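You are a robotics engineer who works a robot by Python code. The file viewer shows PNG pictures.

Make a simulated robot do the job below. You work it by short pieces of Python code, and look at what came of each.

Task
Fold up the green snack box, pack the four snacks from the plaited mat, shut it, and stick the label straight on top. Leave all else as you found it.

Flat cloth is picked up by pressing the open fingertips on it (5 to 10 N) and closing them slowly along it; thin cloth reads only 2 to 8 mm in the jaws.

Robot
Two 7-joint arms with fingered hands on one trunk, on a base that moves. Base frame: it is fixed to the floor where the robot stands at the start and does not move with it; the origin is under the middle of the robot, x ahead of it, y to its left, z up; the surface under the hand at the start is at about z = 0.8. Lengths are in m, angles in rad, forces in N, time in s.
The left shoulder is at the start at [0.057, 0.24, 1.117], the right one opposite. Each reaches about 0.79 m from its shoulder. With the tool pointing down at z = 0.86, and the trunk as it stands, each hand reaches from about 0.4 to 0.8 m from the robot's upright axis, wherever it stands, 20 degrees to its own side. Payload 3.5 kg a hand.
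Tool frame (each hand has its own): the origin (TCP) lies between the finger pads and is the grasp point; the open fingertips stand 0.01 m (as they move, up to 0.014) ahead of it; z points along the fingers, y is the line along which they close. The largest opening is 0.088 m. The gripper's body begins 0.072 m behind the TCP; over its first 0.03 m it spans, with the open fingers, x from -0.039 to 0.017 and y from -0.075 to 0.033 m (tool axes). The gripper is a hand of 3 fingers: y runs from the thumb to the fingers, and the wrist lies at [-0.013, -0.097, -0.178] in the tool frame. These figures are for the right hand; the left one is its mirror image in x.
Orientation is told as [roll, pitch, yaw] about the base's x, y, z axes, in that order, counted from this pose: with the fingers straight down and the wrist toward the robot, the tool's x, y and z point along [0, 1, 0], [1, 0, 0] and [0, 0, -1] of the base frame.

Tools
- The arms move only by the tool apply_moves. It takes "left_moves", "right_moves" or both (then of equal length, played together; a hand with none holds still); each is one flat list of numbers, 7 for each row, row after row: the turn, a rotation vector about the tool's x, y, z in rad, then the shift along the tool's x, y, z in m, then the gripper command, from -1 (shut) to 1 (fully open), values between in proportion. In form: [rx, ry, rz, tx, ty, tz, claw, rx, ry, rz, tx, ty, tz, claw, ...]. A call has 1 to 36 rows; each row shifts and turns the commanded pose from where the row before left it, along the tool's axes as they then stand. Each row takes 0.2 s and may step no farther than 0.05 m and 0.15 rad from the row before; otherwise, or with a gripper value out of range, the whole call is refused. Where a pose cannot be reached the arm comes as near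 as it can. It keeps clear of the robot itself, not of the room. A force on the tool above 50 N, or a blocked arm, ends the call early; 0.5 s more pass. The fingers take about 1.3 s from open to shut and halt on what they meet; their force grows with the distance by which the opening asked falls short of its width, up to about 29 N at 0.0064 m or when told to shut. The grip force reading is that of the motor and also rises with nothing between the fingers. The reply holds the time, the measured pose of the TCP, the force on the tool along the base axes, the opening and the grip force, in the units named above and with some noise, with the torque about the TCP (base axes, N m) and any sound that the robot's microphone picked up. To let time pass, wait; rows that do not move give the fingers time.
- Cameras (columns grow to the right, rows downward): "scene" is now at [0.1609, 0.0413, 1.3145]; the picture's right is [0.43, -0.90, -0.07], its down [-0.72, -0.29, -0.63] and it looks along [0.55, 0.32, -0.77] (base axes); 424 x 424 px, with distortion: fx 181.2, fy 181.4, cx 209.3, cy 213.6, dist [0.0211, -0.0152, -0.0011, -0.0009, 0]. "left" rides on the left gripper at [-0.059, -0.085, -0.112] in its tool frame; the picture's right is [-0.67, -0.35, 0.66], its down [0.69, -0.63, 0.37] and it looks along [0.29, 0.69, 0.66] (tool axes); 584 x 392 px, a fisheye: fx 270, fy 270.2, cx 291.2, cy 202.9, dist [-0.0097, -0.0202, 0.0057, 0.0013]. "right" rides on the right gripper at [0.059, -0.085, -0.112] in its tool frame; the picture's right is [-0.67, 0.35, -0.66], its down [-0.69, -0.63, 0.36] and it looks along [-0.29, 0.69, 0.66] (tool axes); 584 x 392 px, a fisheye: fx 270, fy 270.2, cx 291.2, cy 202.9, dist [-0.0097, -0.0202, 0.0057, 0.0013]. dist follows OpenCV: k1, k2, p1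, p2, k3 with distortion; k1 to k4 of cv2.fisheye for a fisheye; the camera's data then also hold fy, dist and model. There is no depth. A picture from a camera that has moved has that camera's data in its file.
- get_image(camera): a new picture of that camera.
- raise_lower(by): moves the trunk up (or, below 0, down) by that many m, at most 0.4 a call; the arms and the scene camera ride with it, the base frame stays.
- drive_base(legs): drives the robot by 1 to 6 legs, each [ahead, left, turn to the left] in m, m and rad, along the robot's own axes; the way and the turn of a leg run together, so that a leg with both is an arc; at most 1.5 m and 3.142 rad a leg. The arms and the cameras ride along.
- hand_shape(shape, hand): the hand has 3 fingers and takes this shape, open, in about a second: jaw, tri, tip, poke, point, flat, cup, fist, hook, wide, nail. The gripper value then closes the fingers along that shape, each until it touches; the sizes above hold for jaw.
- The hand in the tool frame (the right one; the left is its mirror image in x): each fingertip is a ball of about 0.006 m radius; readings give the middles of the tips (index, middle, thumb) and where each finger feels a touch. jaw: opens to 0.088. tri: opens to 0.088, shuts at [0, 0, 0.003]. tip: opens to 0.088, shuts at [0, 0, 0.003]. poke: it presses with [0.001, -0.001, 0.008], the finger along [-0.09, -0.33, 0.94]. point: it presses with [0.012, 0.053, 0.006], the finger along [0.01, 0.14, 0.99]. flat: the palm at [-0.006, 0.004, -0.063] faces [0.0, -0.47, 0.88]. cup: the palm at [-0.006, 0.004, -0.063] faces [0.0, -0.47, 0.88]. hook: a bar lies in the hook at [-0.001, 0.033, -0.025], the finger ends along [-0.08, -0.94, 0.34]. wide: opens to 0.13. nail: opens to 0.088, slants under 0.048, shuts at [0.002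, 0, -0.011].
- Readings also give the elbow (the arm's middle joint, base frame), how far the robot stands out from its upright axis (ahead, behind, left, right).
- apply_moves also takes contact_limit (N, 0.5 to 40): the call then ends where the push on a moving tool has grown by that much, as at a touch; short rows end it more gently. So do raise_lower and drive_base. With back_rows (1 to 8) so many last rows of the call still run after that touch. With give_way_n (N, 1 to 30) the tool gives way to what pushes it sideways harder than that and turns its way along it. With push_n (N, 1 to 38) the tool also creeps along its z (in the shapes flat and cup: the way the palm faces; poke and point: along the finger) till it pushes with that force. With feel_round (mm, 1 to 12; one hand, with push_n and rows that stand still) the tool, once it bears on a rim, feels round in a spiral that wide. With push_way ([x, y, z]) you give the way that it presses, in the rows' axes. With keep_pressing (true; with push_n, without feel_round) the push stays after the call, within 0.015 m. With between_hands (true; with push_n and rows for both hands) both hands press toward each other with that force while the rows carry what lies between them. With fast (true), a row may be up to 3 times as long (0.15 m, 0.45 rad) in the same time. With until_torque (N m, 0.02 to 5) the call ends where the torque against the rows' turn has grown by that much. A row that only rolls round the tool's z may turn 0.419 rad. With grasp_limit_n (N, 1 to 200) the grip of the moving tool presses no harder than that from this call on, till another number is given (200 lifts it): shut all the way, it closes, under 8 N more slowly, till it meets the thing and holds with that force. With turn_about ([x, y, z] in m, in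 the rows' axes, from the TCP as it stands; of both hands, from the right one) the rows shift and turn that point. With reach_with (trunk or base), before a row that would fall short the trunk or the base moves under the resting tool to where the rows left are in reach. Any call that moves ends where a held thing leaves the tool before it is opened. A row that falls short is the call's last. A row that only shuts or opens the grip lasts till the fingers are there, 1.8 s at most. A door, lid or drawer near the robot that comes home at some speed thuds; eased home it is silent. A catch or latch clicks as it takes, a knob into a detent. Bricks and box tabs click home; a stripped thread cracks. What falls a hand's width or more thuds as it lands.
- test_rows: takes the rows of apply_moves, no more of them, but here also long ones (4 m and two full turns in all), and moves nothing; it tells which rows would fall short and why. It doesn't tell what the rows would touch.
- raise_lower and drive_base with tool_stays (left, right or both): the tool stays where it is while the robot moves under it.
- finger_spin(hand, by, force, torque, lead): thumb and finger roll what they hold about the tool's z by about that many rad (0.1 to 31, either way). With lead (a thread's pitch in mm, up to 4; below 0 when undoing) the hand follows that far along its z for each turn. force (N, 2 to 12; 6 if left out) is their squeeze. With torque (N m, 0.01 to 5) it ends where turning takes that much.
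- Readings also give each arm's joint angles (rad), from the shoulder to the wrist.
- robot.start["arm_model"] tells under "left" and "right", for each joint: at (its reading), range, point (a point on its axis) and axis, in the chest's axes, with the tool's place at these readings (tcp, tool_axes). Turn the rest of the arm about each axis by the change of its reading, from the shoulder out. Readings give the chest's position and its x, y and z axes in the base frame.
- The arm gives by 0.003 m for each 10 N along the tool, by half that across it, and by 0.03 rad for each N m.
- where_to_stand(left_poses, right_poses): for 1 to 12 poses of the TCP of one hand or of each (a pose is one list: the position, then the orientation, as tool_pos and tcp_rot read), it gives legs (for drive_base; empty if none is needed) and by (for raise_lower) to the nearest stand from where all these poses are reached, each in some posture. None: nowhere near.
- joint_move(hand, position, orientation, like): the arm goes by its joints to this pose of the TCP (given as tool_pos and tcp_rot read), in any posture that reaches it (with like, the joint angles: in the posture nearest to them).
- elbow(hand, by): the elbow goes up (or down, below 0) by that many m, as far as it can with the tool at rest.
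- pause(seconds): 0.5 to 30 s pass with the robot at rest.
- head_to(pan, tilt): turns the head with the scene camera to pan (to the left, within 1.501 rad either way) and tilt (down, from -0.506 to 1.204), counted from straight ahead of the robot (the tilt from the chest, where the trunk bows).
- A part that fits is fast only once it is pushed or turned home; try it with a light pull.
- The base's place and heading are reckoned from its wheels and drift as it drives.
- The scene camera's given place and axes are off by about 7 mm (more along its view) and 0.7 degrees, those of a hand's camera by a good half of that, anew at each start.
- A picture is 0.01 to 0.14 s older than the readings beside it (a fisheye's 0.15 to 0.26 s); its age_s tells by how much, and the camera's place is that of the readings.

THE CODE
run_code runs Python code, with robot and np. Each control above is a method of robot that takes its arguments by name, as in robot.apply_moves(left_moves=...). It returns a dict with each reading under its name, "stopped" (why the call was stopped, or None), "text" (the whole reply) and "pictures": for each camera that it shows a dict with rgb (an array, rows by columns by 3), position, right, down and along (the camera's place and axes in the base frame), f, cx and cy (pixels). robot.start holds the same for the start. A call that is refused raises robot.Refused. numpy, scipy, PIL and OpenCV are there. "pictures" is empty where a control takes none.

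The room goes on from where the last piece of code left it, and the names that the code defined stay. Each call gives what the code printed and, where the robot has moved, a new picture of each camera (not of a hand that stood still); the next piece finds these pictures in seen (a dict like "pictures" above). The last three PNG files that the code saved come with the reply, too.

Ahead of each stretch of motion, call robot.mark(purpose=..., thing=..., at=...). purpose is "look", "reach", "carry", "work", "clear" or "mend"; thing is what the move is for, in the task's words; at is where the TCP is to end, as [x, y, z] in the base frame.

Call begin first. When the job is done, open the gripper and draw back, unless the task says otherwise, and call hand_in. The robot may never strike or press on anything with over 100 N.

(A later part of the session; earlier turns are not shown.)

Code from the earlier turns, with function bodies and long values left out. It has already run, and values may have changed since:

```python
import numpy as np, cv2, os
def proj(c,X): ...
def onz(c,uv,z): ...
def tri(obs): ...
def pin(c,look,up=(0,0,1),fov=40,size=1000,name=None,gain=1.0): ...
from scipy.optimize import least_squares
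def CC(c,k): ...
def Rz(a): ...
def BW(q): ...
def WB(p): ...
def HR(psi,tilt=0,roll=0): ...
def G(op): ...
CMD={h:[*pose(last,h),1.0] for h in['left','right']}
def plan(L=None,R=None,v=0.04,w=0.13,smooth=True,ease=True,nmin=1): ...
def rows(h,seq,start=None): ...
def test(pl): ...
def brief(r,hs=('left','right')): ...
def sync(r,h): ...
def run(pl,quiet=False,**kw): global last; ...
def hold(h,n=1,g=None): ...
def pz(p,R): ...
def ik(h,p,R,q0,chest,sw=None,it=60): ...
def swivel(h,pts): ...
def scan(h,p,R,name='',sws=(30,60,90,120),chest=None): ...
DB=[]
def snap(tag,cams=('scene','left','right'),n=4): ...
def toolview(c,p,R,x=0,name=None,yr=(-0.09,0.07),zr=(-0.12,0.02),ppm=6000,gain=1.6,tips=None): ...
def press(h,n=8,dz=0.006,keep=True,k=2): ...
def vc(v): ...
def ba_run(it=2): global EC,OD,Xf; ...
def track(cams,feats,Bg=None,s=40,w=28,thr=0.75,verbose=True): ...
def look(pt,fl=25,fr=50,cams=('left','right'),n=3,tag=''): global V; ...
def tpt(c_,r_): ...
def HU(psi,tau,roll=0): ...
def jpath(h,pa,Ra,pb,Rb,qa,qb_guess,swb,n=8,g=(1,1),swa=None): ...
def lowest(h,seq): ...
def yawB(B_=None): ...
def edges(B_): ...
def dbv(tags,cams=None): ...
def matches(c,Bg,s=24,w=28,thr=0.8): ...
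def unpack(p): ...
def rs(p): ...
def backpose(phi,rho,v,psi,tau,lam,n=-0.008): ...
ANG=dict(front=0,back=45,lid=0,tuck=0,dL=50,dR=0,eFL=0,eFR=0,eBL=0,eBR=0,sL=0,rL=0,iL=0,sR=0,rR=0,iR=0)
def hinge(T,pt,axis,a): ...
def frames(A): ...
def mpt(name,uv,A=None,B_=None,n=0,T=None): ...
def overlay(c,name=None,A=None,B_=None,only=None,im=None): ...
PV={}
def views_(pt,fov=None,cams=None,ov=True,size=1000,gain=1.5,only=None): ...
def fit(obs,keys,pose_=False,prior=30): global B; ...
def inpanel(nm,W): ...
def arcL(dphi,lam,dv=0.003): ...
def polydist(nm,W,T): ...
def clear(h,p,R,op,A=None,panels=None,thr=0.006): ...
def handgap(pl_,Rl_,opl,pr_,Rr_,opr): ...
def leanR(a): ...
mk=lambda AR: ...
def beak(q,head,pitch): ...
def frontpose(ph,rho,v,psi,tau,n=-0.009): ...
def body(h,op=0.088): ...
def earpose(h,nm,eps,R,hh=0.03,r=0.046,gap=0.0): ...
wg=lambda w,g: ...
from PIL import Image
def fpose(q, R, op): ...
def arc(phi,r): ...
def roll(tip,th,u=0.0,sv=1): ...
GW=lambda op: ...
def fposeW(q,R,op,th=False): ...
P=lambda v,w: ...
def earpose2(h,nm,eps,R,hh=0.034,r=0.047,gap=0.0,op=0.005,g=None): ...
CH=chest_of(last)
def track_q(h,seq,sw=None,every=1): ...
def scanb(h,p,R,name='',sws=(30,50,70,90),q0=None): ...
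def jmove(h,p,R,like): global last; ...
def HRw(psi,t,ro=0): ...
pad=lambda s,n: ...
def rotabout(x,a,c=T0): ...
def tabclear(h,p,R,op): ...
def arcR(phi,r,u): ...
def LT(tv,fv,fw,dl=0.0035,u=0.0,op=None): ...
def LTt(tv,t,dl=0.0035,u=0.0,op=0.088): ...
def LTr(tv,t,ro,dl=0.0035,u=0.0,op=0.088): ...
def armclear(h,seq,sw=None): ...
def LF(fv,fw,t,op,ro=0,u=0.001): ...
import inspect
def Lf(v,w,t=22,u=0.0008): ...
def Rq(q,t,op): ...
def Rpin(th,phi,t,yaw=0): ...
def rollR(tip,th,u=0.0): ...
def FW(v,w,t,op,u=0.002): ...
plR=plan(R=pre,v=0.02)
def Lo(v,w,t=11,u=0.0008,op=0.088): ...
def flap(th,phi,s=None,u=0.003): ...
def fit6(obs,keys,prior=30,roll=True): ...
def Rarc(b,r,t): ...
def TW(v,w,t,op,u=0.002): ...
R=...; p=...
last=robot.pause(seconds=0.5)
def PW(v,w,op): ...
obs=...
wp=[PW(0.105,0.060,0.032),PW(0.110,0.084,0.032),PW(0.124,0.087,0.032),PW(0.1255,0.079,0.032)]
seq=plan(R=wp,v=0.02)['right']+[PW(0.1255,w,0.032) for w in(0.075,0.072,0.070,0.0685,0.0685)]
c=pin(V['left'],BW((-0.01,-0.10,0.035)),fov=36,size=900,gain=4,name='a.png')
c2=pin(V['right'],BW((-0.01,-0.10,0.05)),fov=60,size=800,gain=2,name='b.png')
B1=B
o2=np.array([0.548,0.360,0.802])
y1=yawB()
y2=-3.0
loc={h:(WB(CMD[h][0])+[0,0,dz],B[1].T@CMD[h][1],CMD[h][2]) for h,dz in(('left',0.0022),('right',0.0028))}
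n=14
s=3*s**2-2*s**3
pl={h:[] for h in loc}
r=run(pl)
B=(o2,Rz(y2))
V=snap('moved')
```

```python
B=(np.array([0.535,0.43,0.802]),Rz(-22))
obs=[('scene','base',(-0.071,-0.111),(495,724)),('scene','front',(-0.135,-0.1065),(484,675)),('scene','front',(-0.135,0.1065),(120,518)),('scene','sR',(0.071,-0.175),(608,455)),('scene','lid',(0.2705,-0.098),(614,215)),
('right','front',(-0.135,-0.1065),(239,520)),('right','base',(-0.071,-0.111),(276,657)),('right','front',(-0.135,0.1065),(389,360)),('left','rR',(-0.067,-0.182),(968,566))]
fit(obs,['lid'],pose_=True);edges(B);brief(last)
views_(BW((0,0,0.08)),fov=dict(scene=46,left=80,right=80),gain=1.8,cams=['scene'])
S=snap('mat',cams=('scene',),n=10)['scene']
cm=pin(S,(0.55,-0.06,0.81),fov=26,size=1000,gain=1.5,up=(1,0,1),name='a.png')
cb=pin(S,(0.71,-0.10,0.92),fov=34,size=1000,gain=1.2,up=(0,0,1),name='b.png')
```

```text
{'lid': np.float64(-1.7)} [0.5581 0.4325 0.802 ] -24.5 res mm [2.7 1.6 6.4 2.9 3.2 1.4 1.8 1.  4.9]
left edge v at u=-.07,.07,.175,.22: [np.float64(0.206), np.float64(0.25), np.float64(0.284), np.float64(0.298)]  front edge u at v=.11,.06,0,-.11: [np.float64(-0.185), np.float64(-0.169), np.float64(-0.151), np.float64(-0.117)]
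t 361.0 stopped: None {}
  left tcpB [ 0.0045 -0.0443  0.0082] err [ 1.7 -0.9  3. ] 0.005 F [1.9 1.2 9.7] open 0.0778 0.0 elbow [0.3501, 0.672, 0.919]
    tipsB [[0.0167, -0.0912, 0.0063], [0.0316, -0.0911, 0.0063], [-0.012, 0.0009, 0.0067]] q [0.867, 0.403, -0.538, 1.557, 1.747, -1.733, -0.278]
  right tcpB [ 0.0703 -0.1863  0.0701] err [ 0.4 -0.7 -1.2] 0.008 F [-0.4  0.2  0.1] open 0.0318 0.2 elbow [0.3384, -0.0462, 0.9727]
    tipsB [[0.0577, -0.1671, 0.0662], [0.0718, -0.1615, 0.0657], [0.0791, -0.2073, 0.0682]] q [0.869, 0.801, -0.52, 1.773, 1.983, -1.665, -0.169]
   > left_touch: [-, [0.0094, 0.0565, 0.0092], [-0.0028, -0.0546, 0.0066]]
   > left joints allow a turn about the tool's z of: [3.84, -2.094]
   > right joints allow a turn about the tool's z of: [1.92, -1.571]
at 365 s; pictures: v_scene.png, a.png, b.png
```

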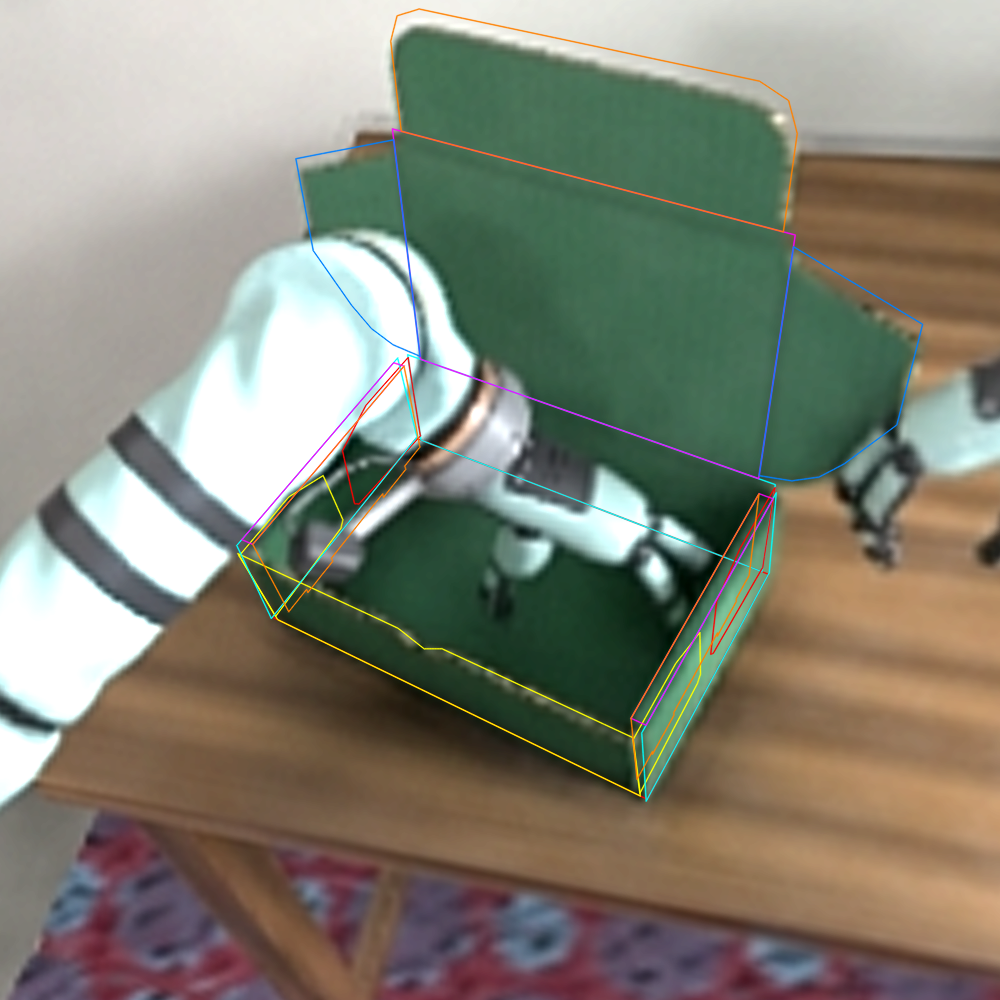

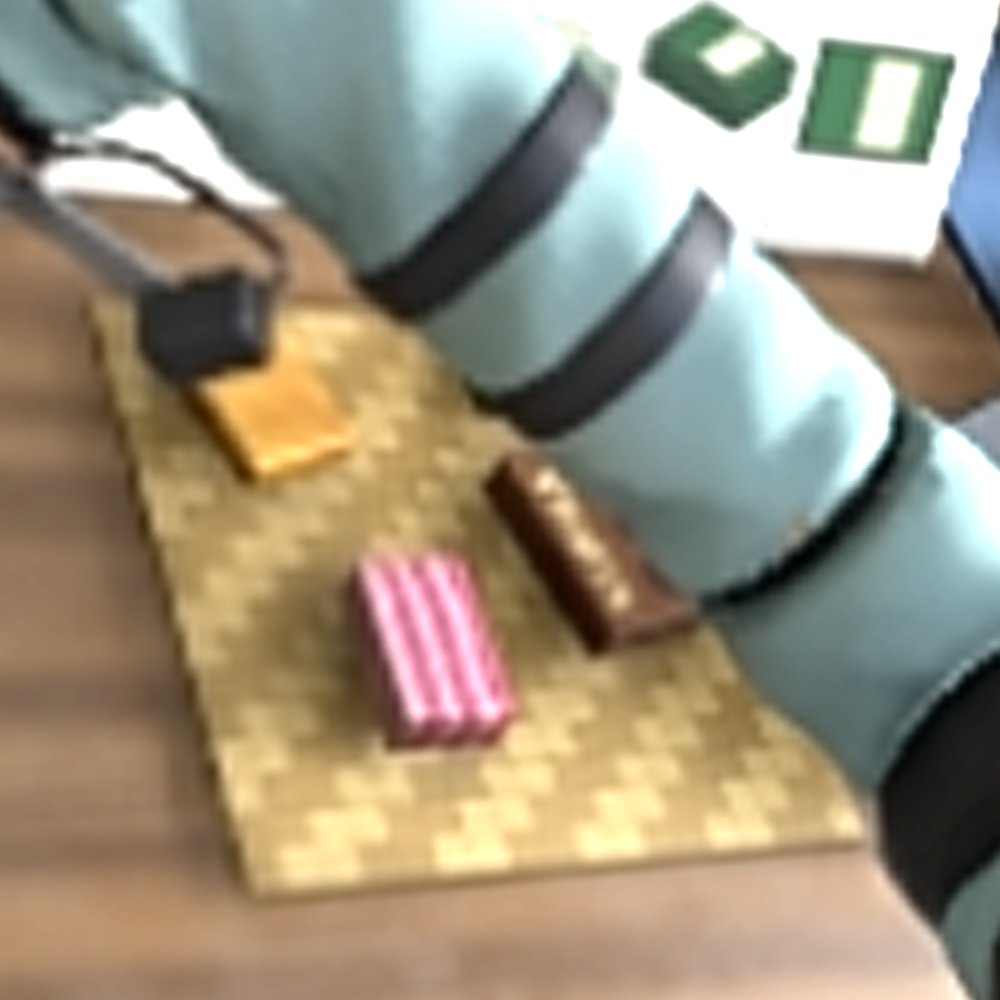

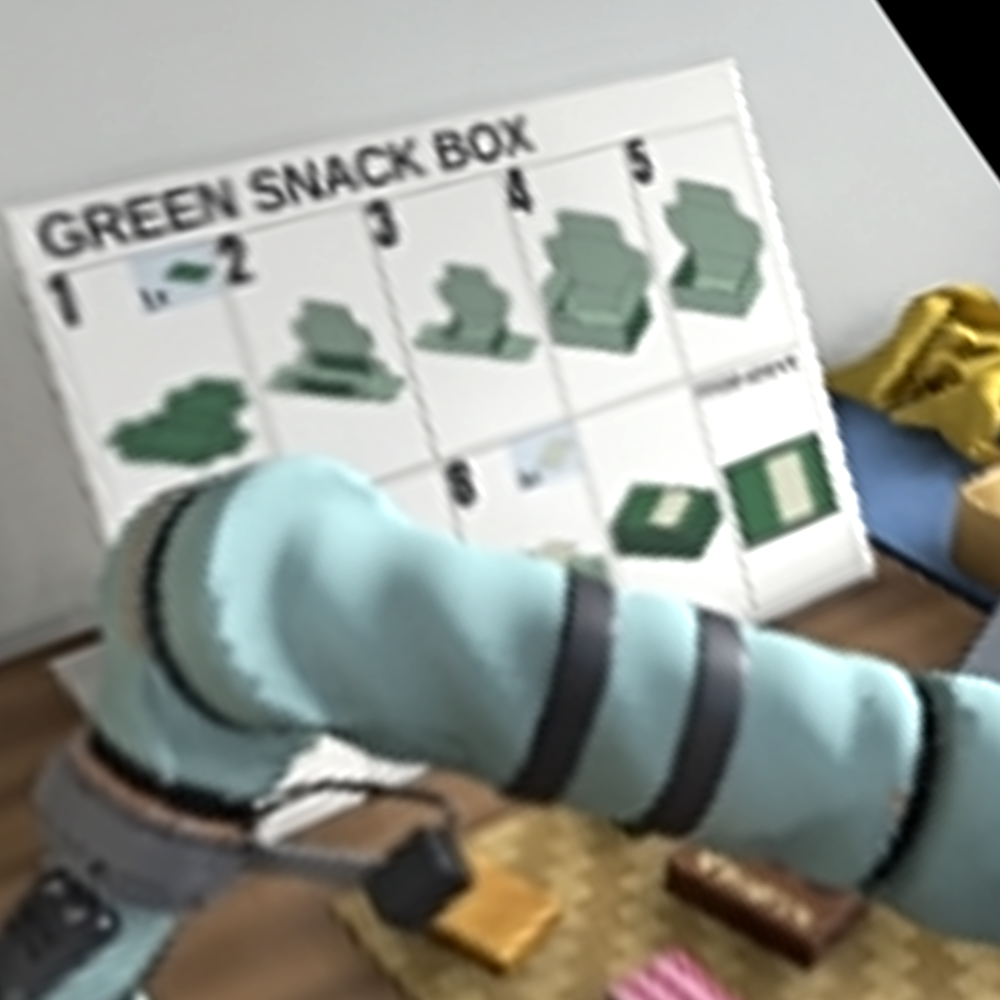

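```python
tags=[t for t,_,_ in DB];ids=[i for i,t in enumerate(tags) if t in('under','horiz','up2','up3','up3b','touch','preroll')]
ims=[DB[i][1]['scene'] for i in ids];print([np.round(c['position'],4) for c in ims])
cs=dict(ims[-1]);cs['rgb']=np.mean([c['rgb'].astype(float) for c in ims[-5:]],0).astype(np.uint8);cs=CC(cs,'scene')
cm=pin(cs,(0.555,-0.06,0.81),fov=22,size=1000,gain=1.5,up=(1,0,1),name='a.png')
cl=pin(V['left'],(0.555,-0.05,0.82),fov=26,size=1000,gain=0.9,name='b.png')
```

```text
[array([0.2214, 0.3511, 1.3076]), array([0.2224, 0.3508, 1.3065]), array([0.2204, 0.3499, 1.3071]), array([0.2225, 0.3509, 1.3068]), array([0.2224, 0.3507, 1.3068]), array([0.2221, 0.3509, 1.3068]), array([0.2228, 0.3514, 1.3068])]
at 365 s; pictures: a.png, b.png
```

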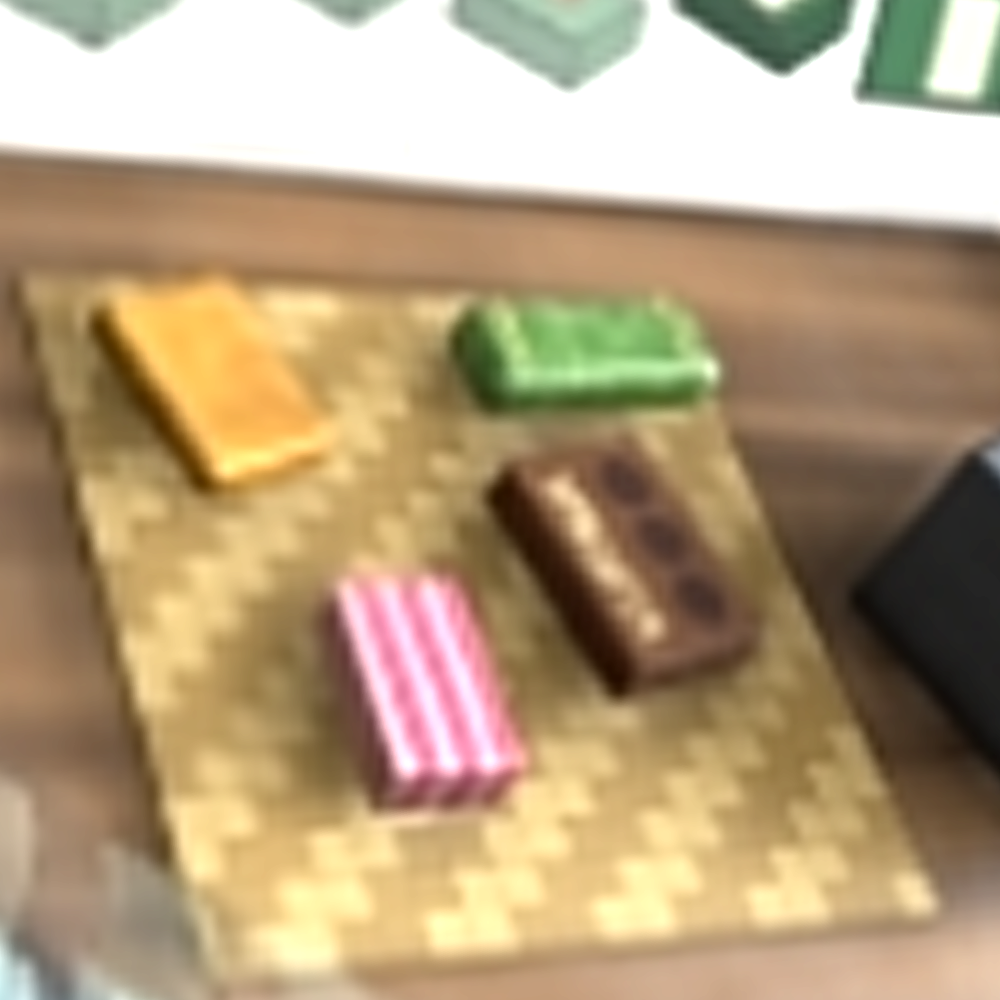

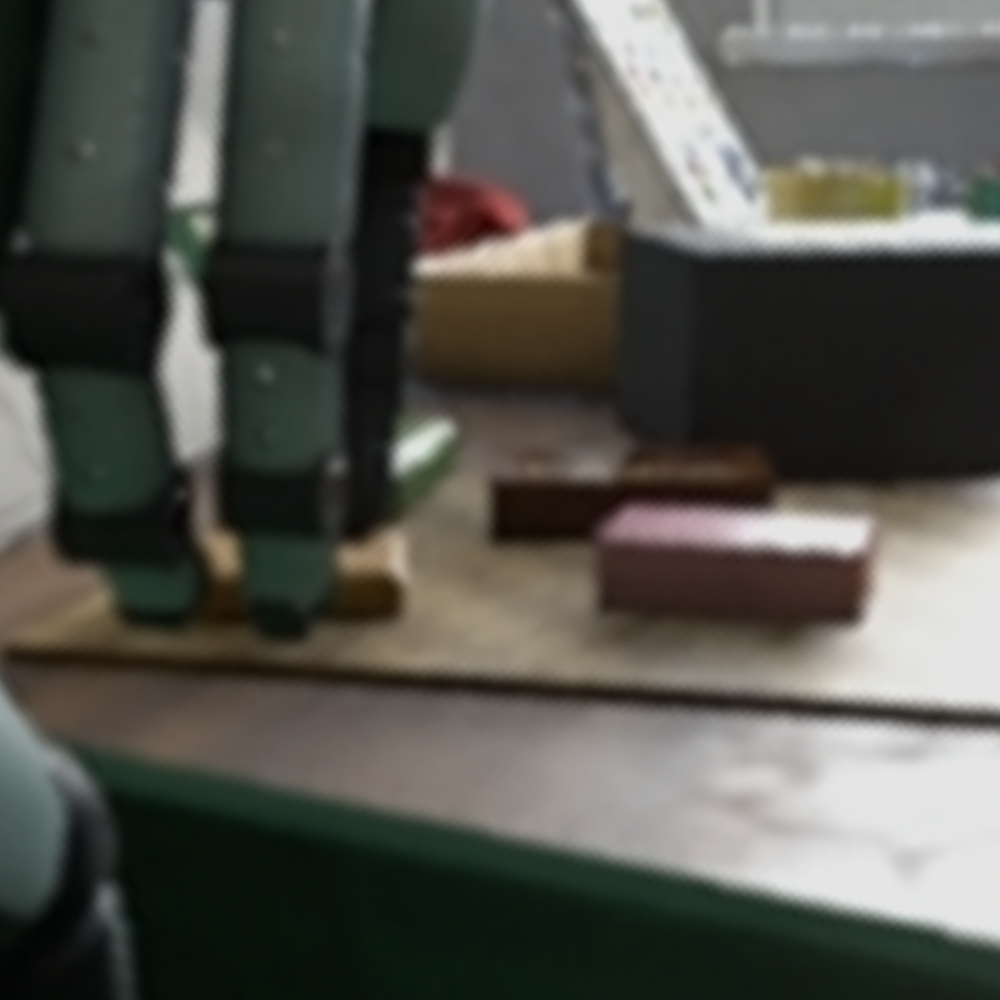

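```python
ZM=0.803
def corners(p):
    x,y,a,L,W,H=p;c=np.array([[1,1],[1,-1],[-1,-1],[-1,1]])*[L/2,W/2]
    xy=c@Rz(a)[:2,:2].T+[x,y];return np.r_[np.c_[xy,np.full(4,ZM+H)],np.c_[xy,np.full(4,ZM)]]
def fitS(p0,obs,wH=1/0.01):
    def rs(p):
        C=corners(p);o=[]
        for c,i,px in obs: o+=list((proj(c,C[i])-px)/c['f']*np.linalg.norm(C[i]-c['position'])*1000)
        return np.r_[o,(p[5]-p0[5])*wH]
    s_=least_squares(rs,p0,x_scale=[.01,.01,5,.01,.01,.01],loss='soft_l1',f_scale=2);print(np.round(s_.x,4),np.round(np.linalg.norm(s_.fun[:-1].reshape(-1,2),axis=1),1));return s_.x
def drawS(c,ps,name):
    im=c['rgb'].copy()
    for p in ps:
        uv=proj(c,corners(p))
        for a,b in[(0,1),(1,2),(2,3),(3,0),(4,5),(5,6),(6,7),(7,4),(0,4),(1,5),(2,6),(3,7)]: cv2.line(im,tuple(int(x*8) for x in uv[a]),tuple(int(x*8) for x in uv[b]),(0,255,255),1,cv2.LINE_AA,3)
    Image.fromarray(im).save(name)
SN={}
# corner order: 0 far-left,1 far-right,2 near-right,3 near-left (top); +4 bottom
SN['pink']=fitS([0.5,-0.012,0,.065,.04,.025],[(cm,0,(335,580)),(cm,1,(458,570)),(cm,2,(527,764)),(cm,3,(397,778)),(cm,7,(380,812)),(cm,6,(503,802)),(cl,0,(597,540)),(cl,3,(868,555)),(cl,4,(600,612)),(cl,7,(862,626)),(cl,2,(877,513)),(cl,1,(632,503))])
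SN['brown']=fitS([0.53,-0.1,0,.085,.055,.02],[(cm,0,(505,466)),(cm,1,(632,435)),(cm,2,(765,627)),(cm,3,(633,662)),(cm,7,(617,697)),(cm,4,(489,497)),(cl,0,(493,482)),(cl,4,(493,541)),(cl,3,(776,484)),(cl,2,(765,447))])
SN['orange']=fitS([0.61,0.005,0,.07,.045,.015],[(cm,0,(101,300)),(cm,1,(218,274)),(cm,2,(337,433)),(cm,3,(220,470)),(cm,7,(210,493)),(cm,4,(92,324)),(cl,3,(405,578)),(cl,7,(403,616)),(cl,2,(405,533))])
SN['green']=fitS([0.61,-0.13,0,.04,.09,.02],[(cm,0,(470,300)),(cm,1,(672,295)),(cm,2,(722,375)),(cm,3,(512,382)),(cm,7,(490,413)),(cm,4,(450,335)),(cl,2,(458,422))])
drawS(cm,SN.values(),'a.png');drawS(cl,SN.values(),'b.png')
```

```text
[ 0.4943 -0.0031 -5.0707  0.0588  0.0368  0.0209] [0.9 2.2 1.6 2.4 2.4 1.8 0.6 1.7 3.8 3.7 1.7 2.3]
[ 0.5255 -0.0867  6.2996  0.0718  0.0457  0.0199] [2.6 0.6 1.3 3.1 3.1 2.5 0.6 4.1 1.9 4.1]
[ 0.6034  0.0127 11.0592  0.0644  0.0389  0.0141] [1.4 0.9 2.2 1.7 3.4 1.8 1.6 4.7 2.9]
[ 0.6016 -0.1124 -3.6061  0.0337  0.0743  0.0196] [2.2 1.7 1.1 0.5 3.4 0.8 3.1]
at 365 s; pictures: a.png, b.png
```

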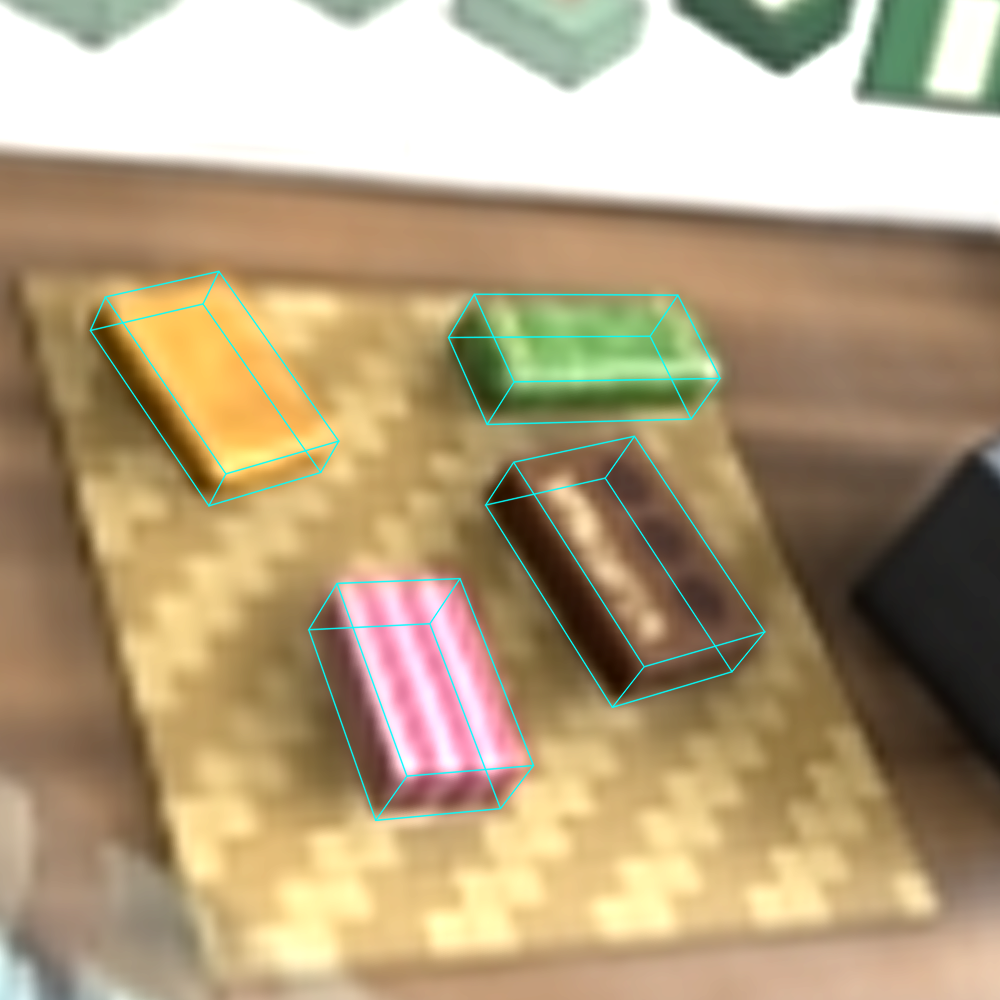

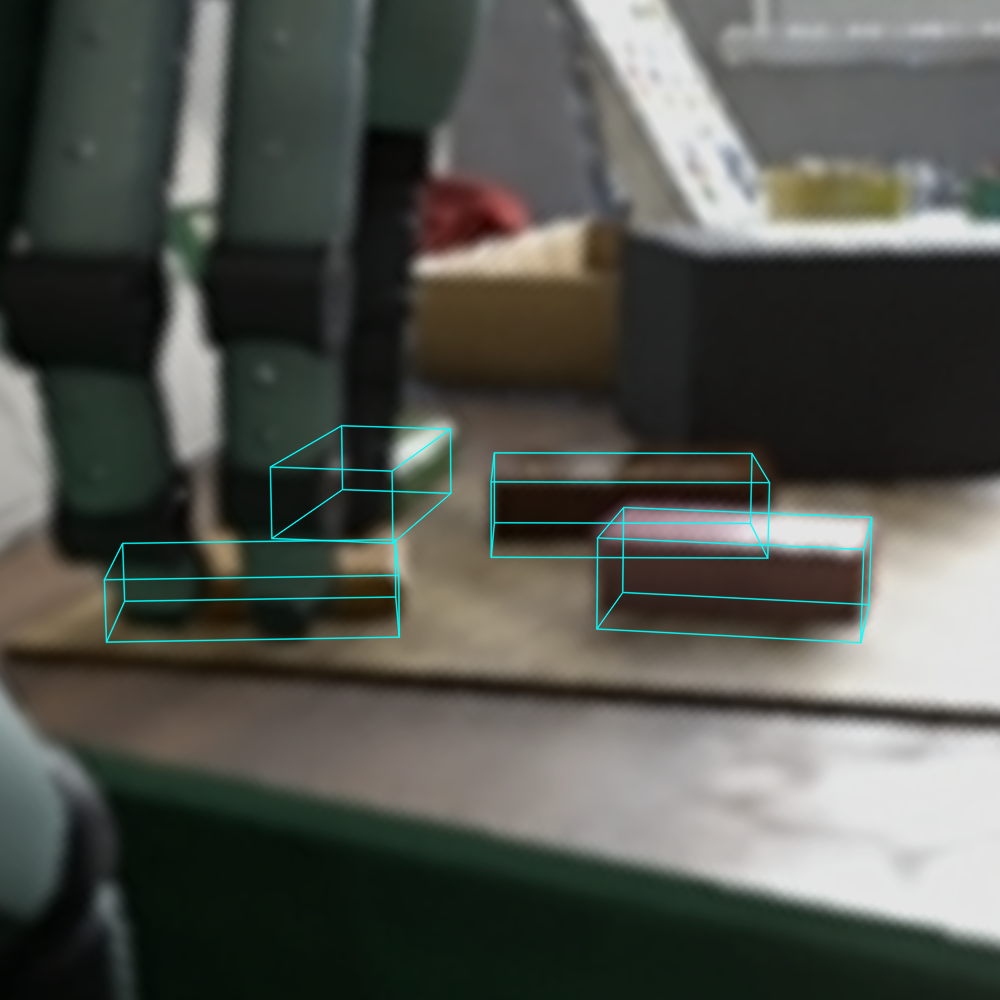

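```python
S1=CC(DB[tags.index('up2')][1]['scene'],'scene')
cd=pin(S1,(0.48,-0.27,0.85),fov=24,size=1000,gain=1.3,up=(1,0,1),name='a.png')
cl2=pin(V['left'],(0.48,-0.27,0.86),fov=30,size=1000,gain=1.2,name='b.png')
S0=CC(DB[0][1]['scene'],'scene');print(S0['position'])
cd0=pin(S0,(0.48,-0.27,0.85),fov=34,size=1000,gain=1.3,up=(1,0,1),name='c.png')
```

```text
[0.2169 0.35   1.3118]
at 365 s; pictures: a.png, b.png, c.png
```

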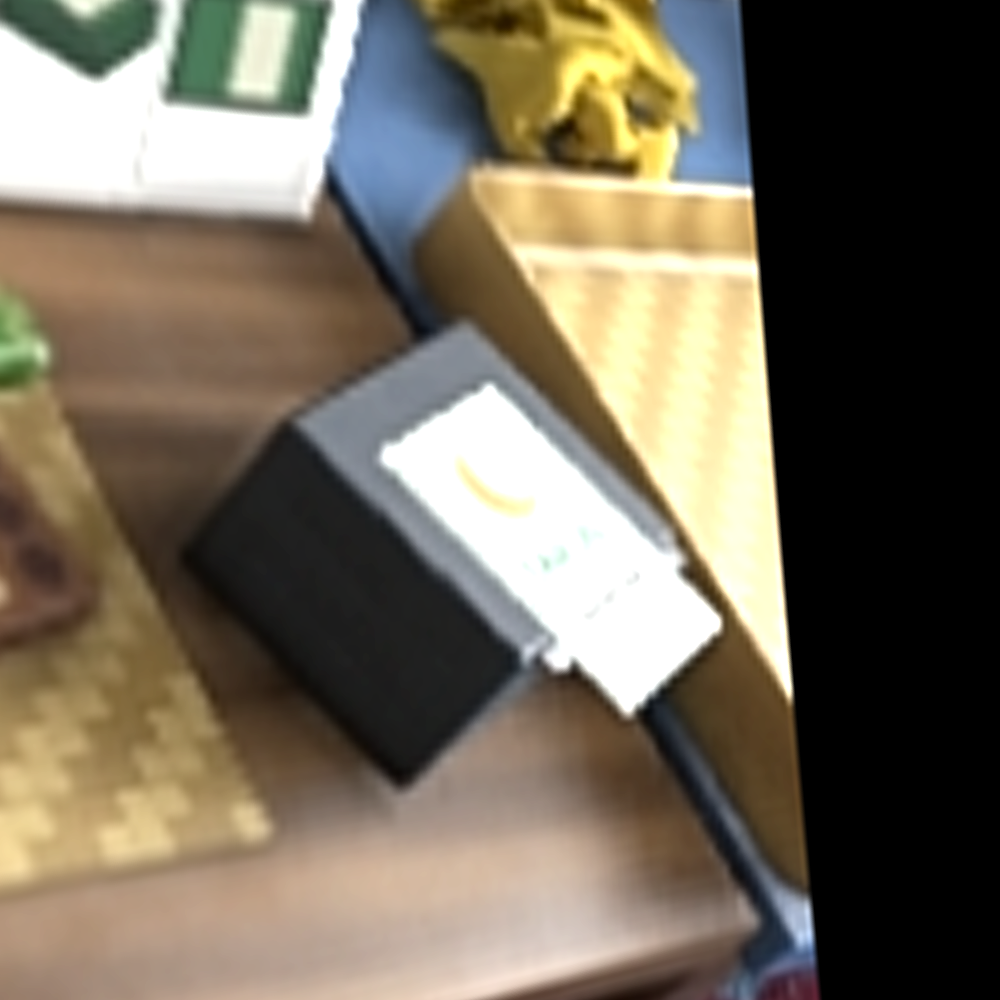

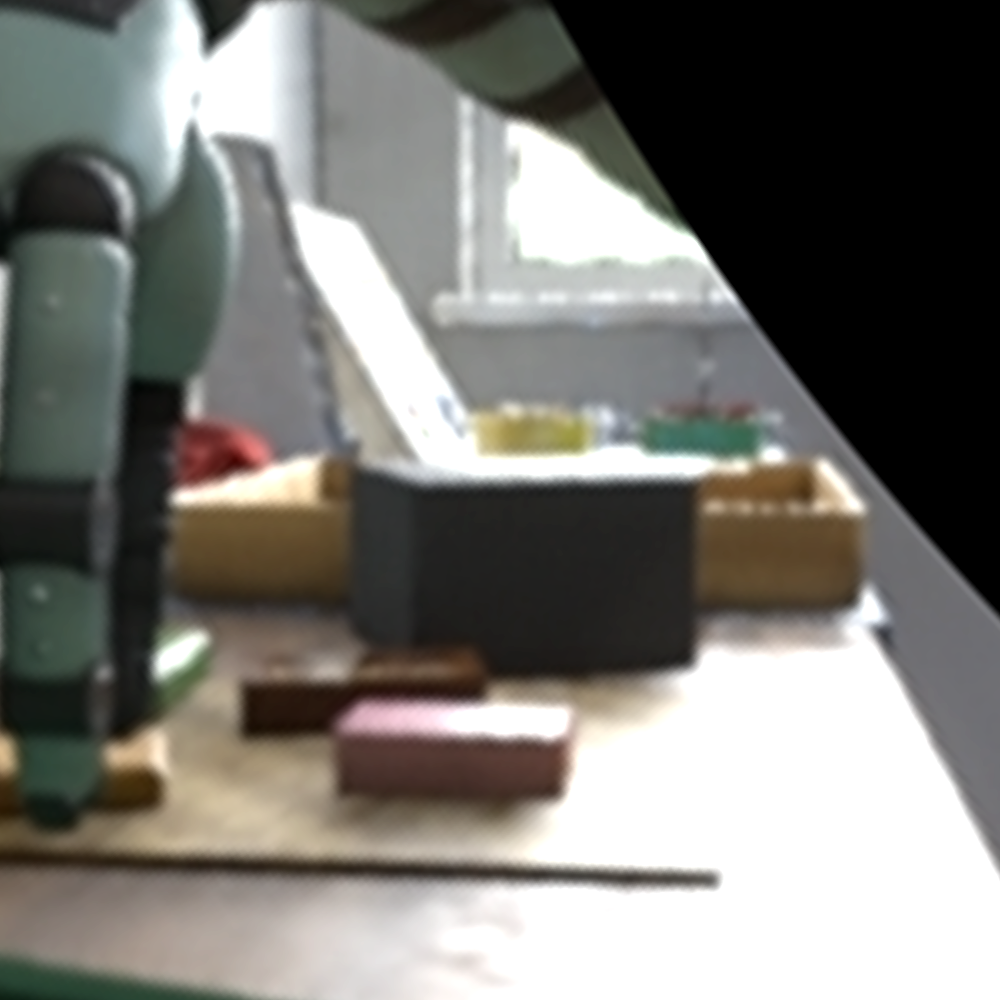

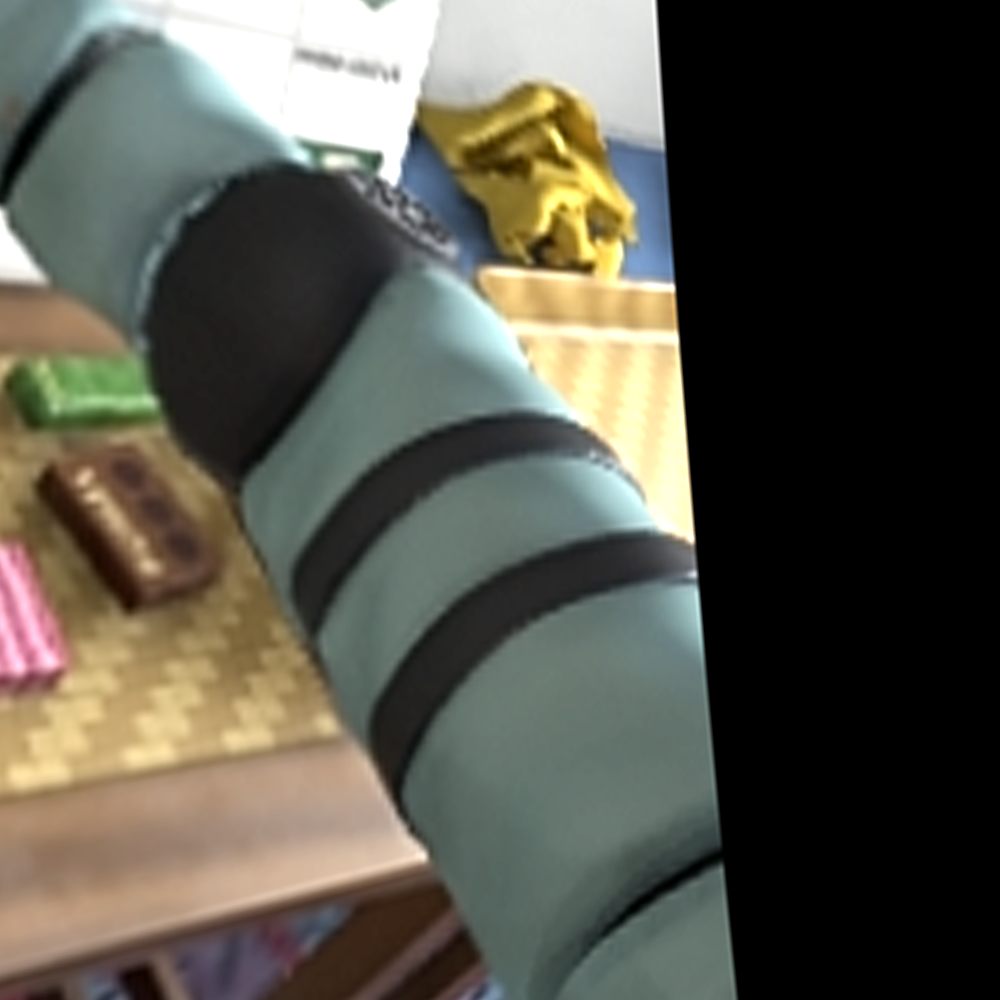

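```python
for nm,a,b in[('top far-left',(296,422),(415,485)),('top near-left',(526,652),(698,482)),('bot near-left',(402,788),(695,665)),('top far-right',(470,320),(352,465))]:
    print(nm,tri([(cd,a),(cl2,b)]))
for nm,a in[('lab FL',(381,456)),('lab FR',(492,381)),('lab NL',(552,672)),('lab NR',(688,556)),('tab L',(630,717)),('tab R',(724,624))]: print(nm,onz(cd,np.array([a]),0.871))
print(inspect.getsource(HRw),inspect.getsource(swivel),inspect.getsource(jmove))
def SP(nm,z,op,psi=None):
    x,y,a=SN[nm][:3];R=HRw((90 if nm!='green' else 0)+a if psi is None else psi)
    return (np.array([x,y,z])-R@[-0.001,0,0],R,GW(op))
pR=CMD['right'][0]
wpR=[(pR+[0,-0.03,0.04],CMD['right'][1],CMD['right'][2]),(np.array([0.53,0.02,0.93]),HRw(92),GW(0.055)),SP('brown',0.875,0.068)]
plR=plan(R=wpR,v=0.04);test(plR);track_q('right',plR['right'],every=3)
p,R,g=SP('brown',0.815,0.068);print(ik('right',p,R,last['right_joint angles'],CH)[::2])
```

```text
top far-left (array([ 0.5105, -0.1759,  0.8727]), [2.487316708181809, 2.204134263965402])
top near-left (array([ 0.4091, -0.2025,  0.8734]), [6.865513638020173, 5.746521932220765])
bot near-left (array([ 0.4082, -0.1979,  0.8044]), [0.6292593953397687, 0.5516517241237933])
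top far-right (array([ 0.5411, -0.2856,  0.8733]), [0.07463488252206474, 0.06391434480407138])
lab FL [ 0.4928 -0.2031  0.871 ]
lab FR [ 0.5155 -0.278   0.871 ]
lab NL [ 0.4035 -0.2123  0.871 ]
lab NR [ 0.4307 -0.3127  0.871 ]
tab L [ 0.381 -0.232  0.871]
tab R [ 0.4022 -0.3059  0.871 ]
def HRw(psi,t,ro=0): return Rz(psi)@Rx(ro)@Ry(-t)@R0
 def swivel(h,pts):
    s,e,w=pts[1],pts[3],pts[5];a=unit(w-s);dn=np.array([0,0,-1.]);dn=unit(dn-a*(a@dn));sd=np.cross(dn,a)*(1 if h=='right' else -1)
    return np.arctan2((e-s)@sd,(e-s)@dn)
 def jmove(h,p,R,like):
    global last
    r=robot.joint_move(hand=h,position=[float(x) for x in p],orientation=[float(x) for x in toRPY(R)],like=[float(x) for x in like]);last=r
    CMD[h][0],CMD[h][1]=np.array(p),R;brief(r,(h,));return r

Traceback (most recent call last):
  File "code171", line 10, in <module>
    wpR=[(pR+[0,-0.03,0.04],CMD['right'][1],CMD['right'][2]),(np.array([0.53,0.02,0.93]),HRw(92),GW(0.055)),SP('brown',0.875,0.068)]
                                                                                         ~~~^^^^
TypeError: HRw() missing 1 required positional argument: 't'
at 365 s; pictures: none, as the robot has not moved
```

```python
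def SP(nm,z,op,psi=None):
    x,y,a=SN[nm][:3];R=HRw((90 if nm!='green' else 0)+a if psi is None else psi,0)
    return (np.array([x,y,z])-R@[-0.001,0,0],R,GW(op))
pR=CMD['right'][0]
wpR=[(pR+[0,-0.04,0.035],CMD['right'][1],CMD['right'][2]),(np.array([0.53,0.02,0.925]),HRw(92,0),GW(0.055)),SP('brown',0.87,0.068)]
plR=plan(R=wpR,v=0.04);test(plR);track_q('right',plR['right'],every=3)
p,R,g=SP('brown',0.815,0.068);q,e,pts=ik('right',p,R,last['right_joint angles'],CH);print(q,e,pts[3],pts[5])
pL,RL_,_=CMD['left']
wpL=[(pL+[0,0,0.012],RL_,1.0),(pL+B[1]@[0,0.012,0.04],RL_,1.0),(BW((0,0.015,0.085)),HR(-85,1),1.0),(BW((0,0.053,0.090)),HR(-90,0),1.0)]
plL=plan(L=wpL,v=0.025);test(plL);print([clear('left',p,R,0.088,thr=0.003) for p,R,g in plL['left']])
```

```text
every row is in reach
right fingertips at the last pose, as now bent (base frame): [[0.517, -0.066, 0.865], [0.532, -0.064, 0.865], [0.527, -0.11, 0.867]]
0 [ 0.074 -0.195  0.083] e0.000 [ 0.89  0.83 -0.51  1.77  2.03 -1.69 -0.17] wr [0.55 0.13 1.06] elb [ 0.34 -0.05  0.98]
3 [ 0.113 -0.293  0.118] e0.000 [ 0.81  1.06 -0.36  1.73  2.33 -1.81 -0.34] wr [0.55 0.02 1.1 ] elb [ 0.31 -0.11  1.02]
6 [ 0.151 -0.401  0.122] e0.000 [ 0.7   1.23 -0.26  1.53  2.57 -2.   -0.6 ] wr [ 0.55 -0.09  1.1 ] elb [ 0.27 -0.14  1.04]
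9 [ 0.182 -0.48   0.074] e0.000 [ 0.65  1.21 -0.24  1.23  2.61 -2.17 -0.86] wr [ 0.55 -0.17  1.05] elb [ 0.26 -0.14  1.03]
10 [ 0.185 -0.486  0.068] e0.000 [ 0.66  1.2  -0.24  1.19  2.61 -2.18 -0.89] wr [ 0.55 -0.18  1.05] elb [ 0.26 -0.14  1.03]
[ 0.6303  1.1269 -0.2886  1.1164  2.4931 -2.0765 -1.0486] 2.244183578847523e-06 [ 0.2665 -0.1259  1.0095] [ 0.5478 -0.1817  0.9928]
every row is in reach
left fingertips at the last pose, as now bent (base frame): [[0.556, 0.44, 0.887], [0.568, 0.433, 0.886], [0.6, 0.525, 0.89]]
[['idx/iR 1', 'mPIP/iR 0', 'mDIP/iR -0'], [], [], [], [], [], [], []]
at 367 s; pictures: scene
```

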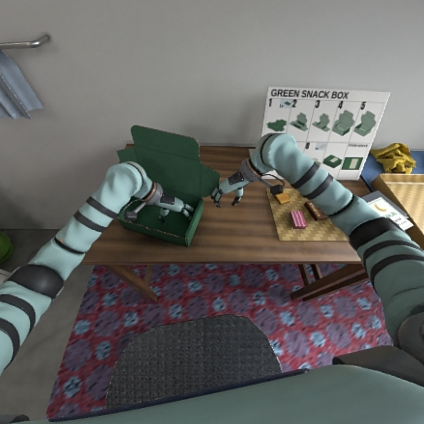

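```python
robot.mark(purpose='reach',thing='brown date box (snack)',at=[float(SN['brown'][0]),float(SN['brown'][1]),0.816])
n=max(len(plR['right']),len(plL['left']))
r=run({'left':pad(plL['left'],n),'right':pad(plR['right'],n)})
V=snap('hoverBrown')
views_(BW((0,0,0.08)),fov=dict(scene=46,left=95),gain=1.8,cams=['scene','left'])
cr=pin(V['right'],(0.55,-0.05,0.81),fov=75,size=1000,gain=1.2);drawS(cr,SN.values(),'a.png')
```

```text
t 370.8 stopped: None {}
  left tcpB [-0.0001  0.0524  0.0879] err [-0.3 -0.5 -2.1] 0.008 F [ 0.5  0.2 -0.1] open 0.0817 0.0 elbow [0.3904, 0.7072, 0.9924]
    tipsB [[-0.0052, 0.0043, 0.0852], [0.0086, 0.0021, 0.0838], [-0.0007, 0.1018, 0.0868]] q [1.098, 0.6, -0.52, 1.353, 2.321, -2.126, -0.483]
  right tcpB [ 0.1864 -0.4866  0.0685] err [ 1.4 -0.7  0.5] 0.002 F [-0.6  0.2 -0.2] open 0.0689 0.0 elbow [0.2632, -0.136, 1.0351]
    tipsB [[0.1617, -0.4552, 0.0646], [0.1753, -0.4479, 0.0646], [0.2066, -0.521, 0.0652]] q [0.651, 1.204, -0.239, 1.206, 2.615, -2.178, -0.885]
   > left joints allow a turn about the tool's z of: [0.698, -2.443]
   > right joints allow a turn about the tool's z of: [3.142, -0.349]
at 371 s; pictures: scene, right, left, v_scene.png, v_left.png, a.png
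```

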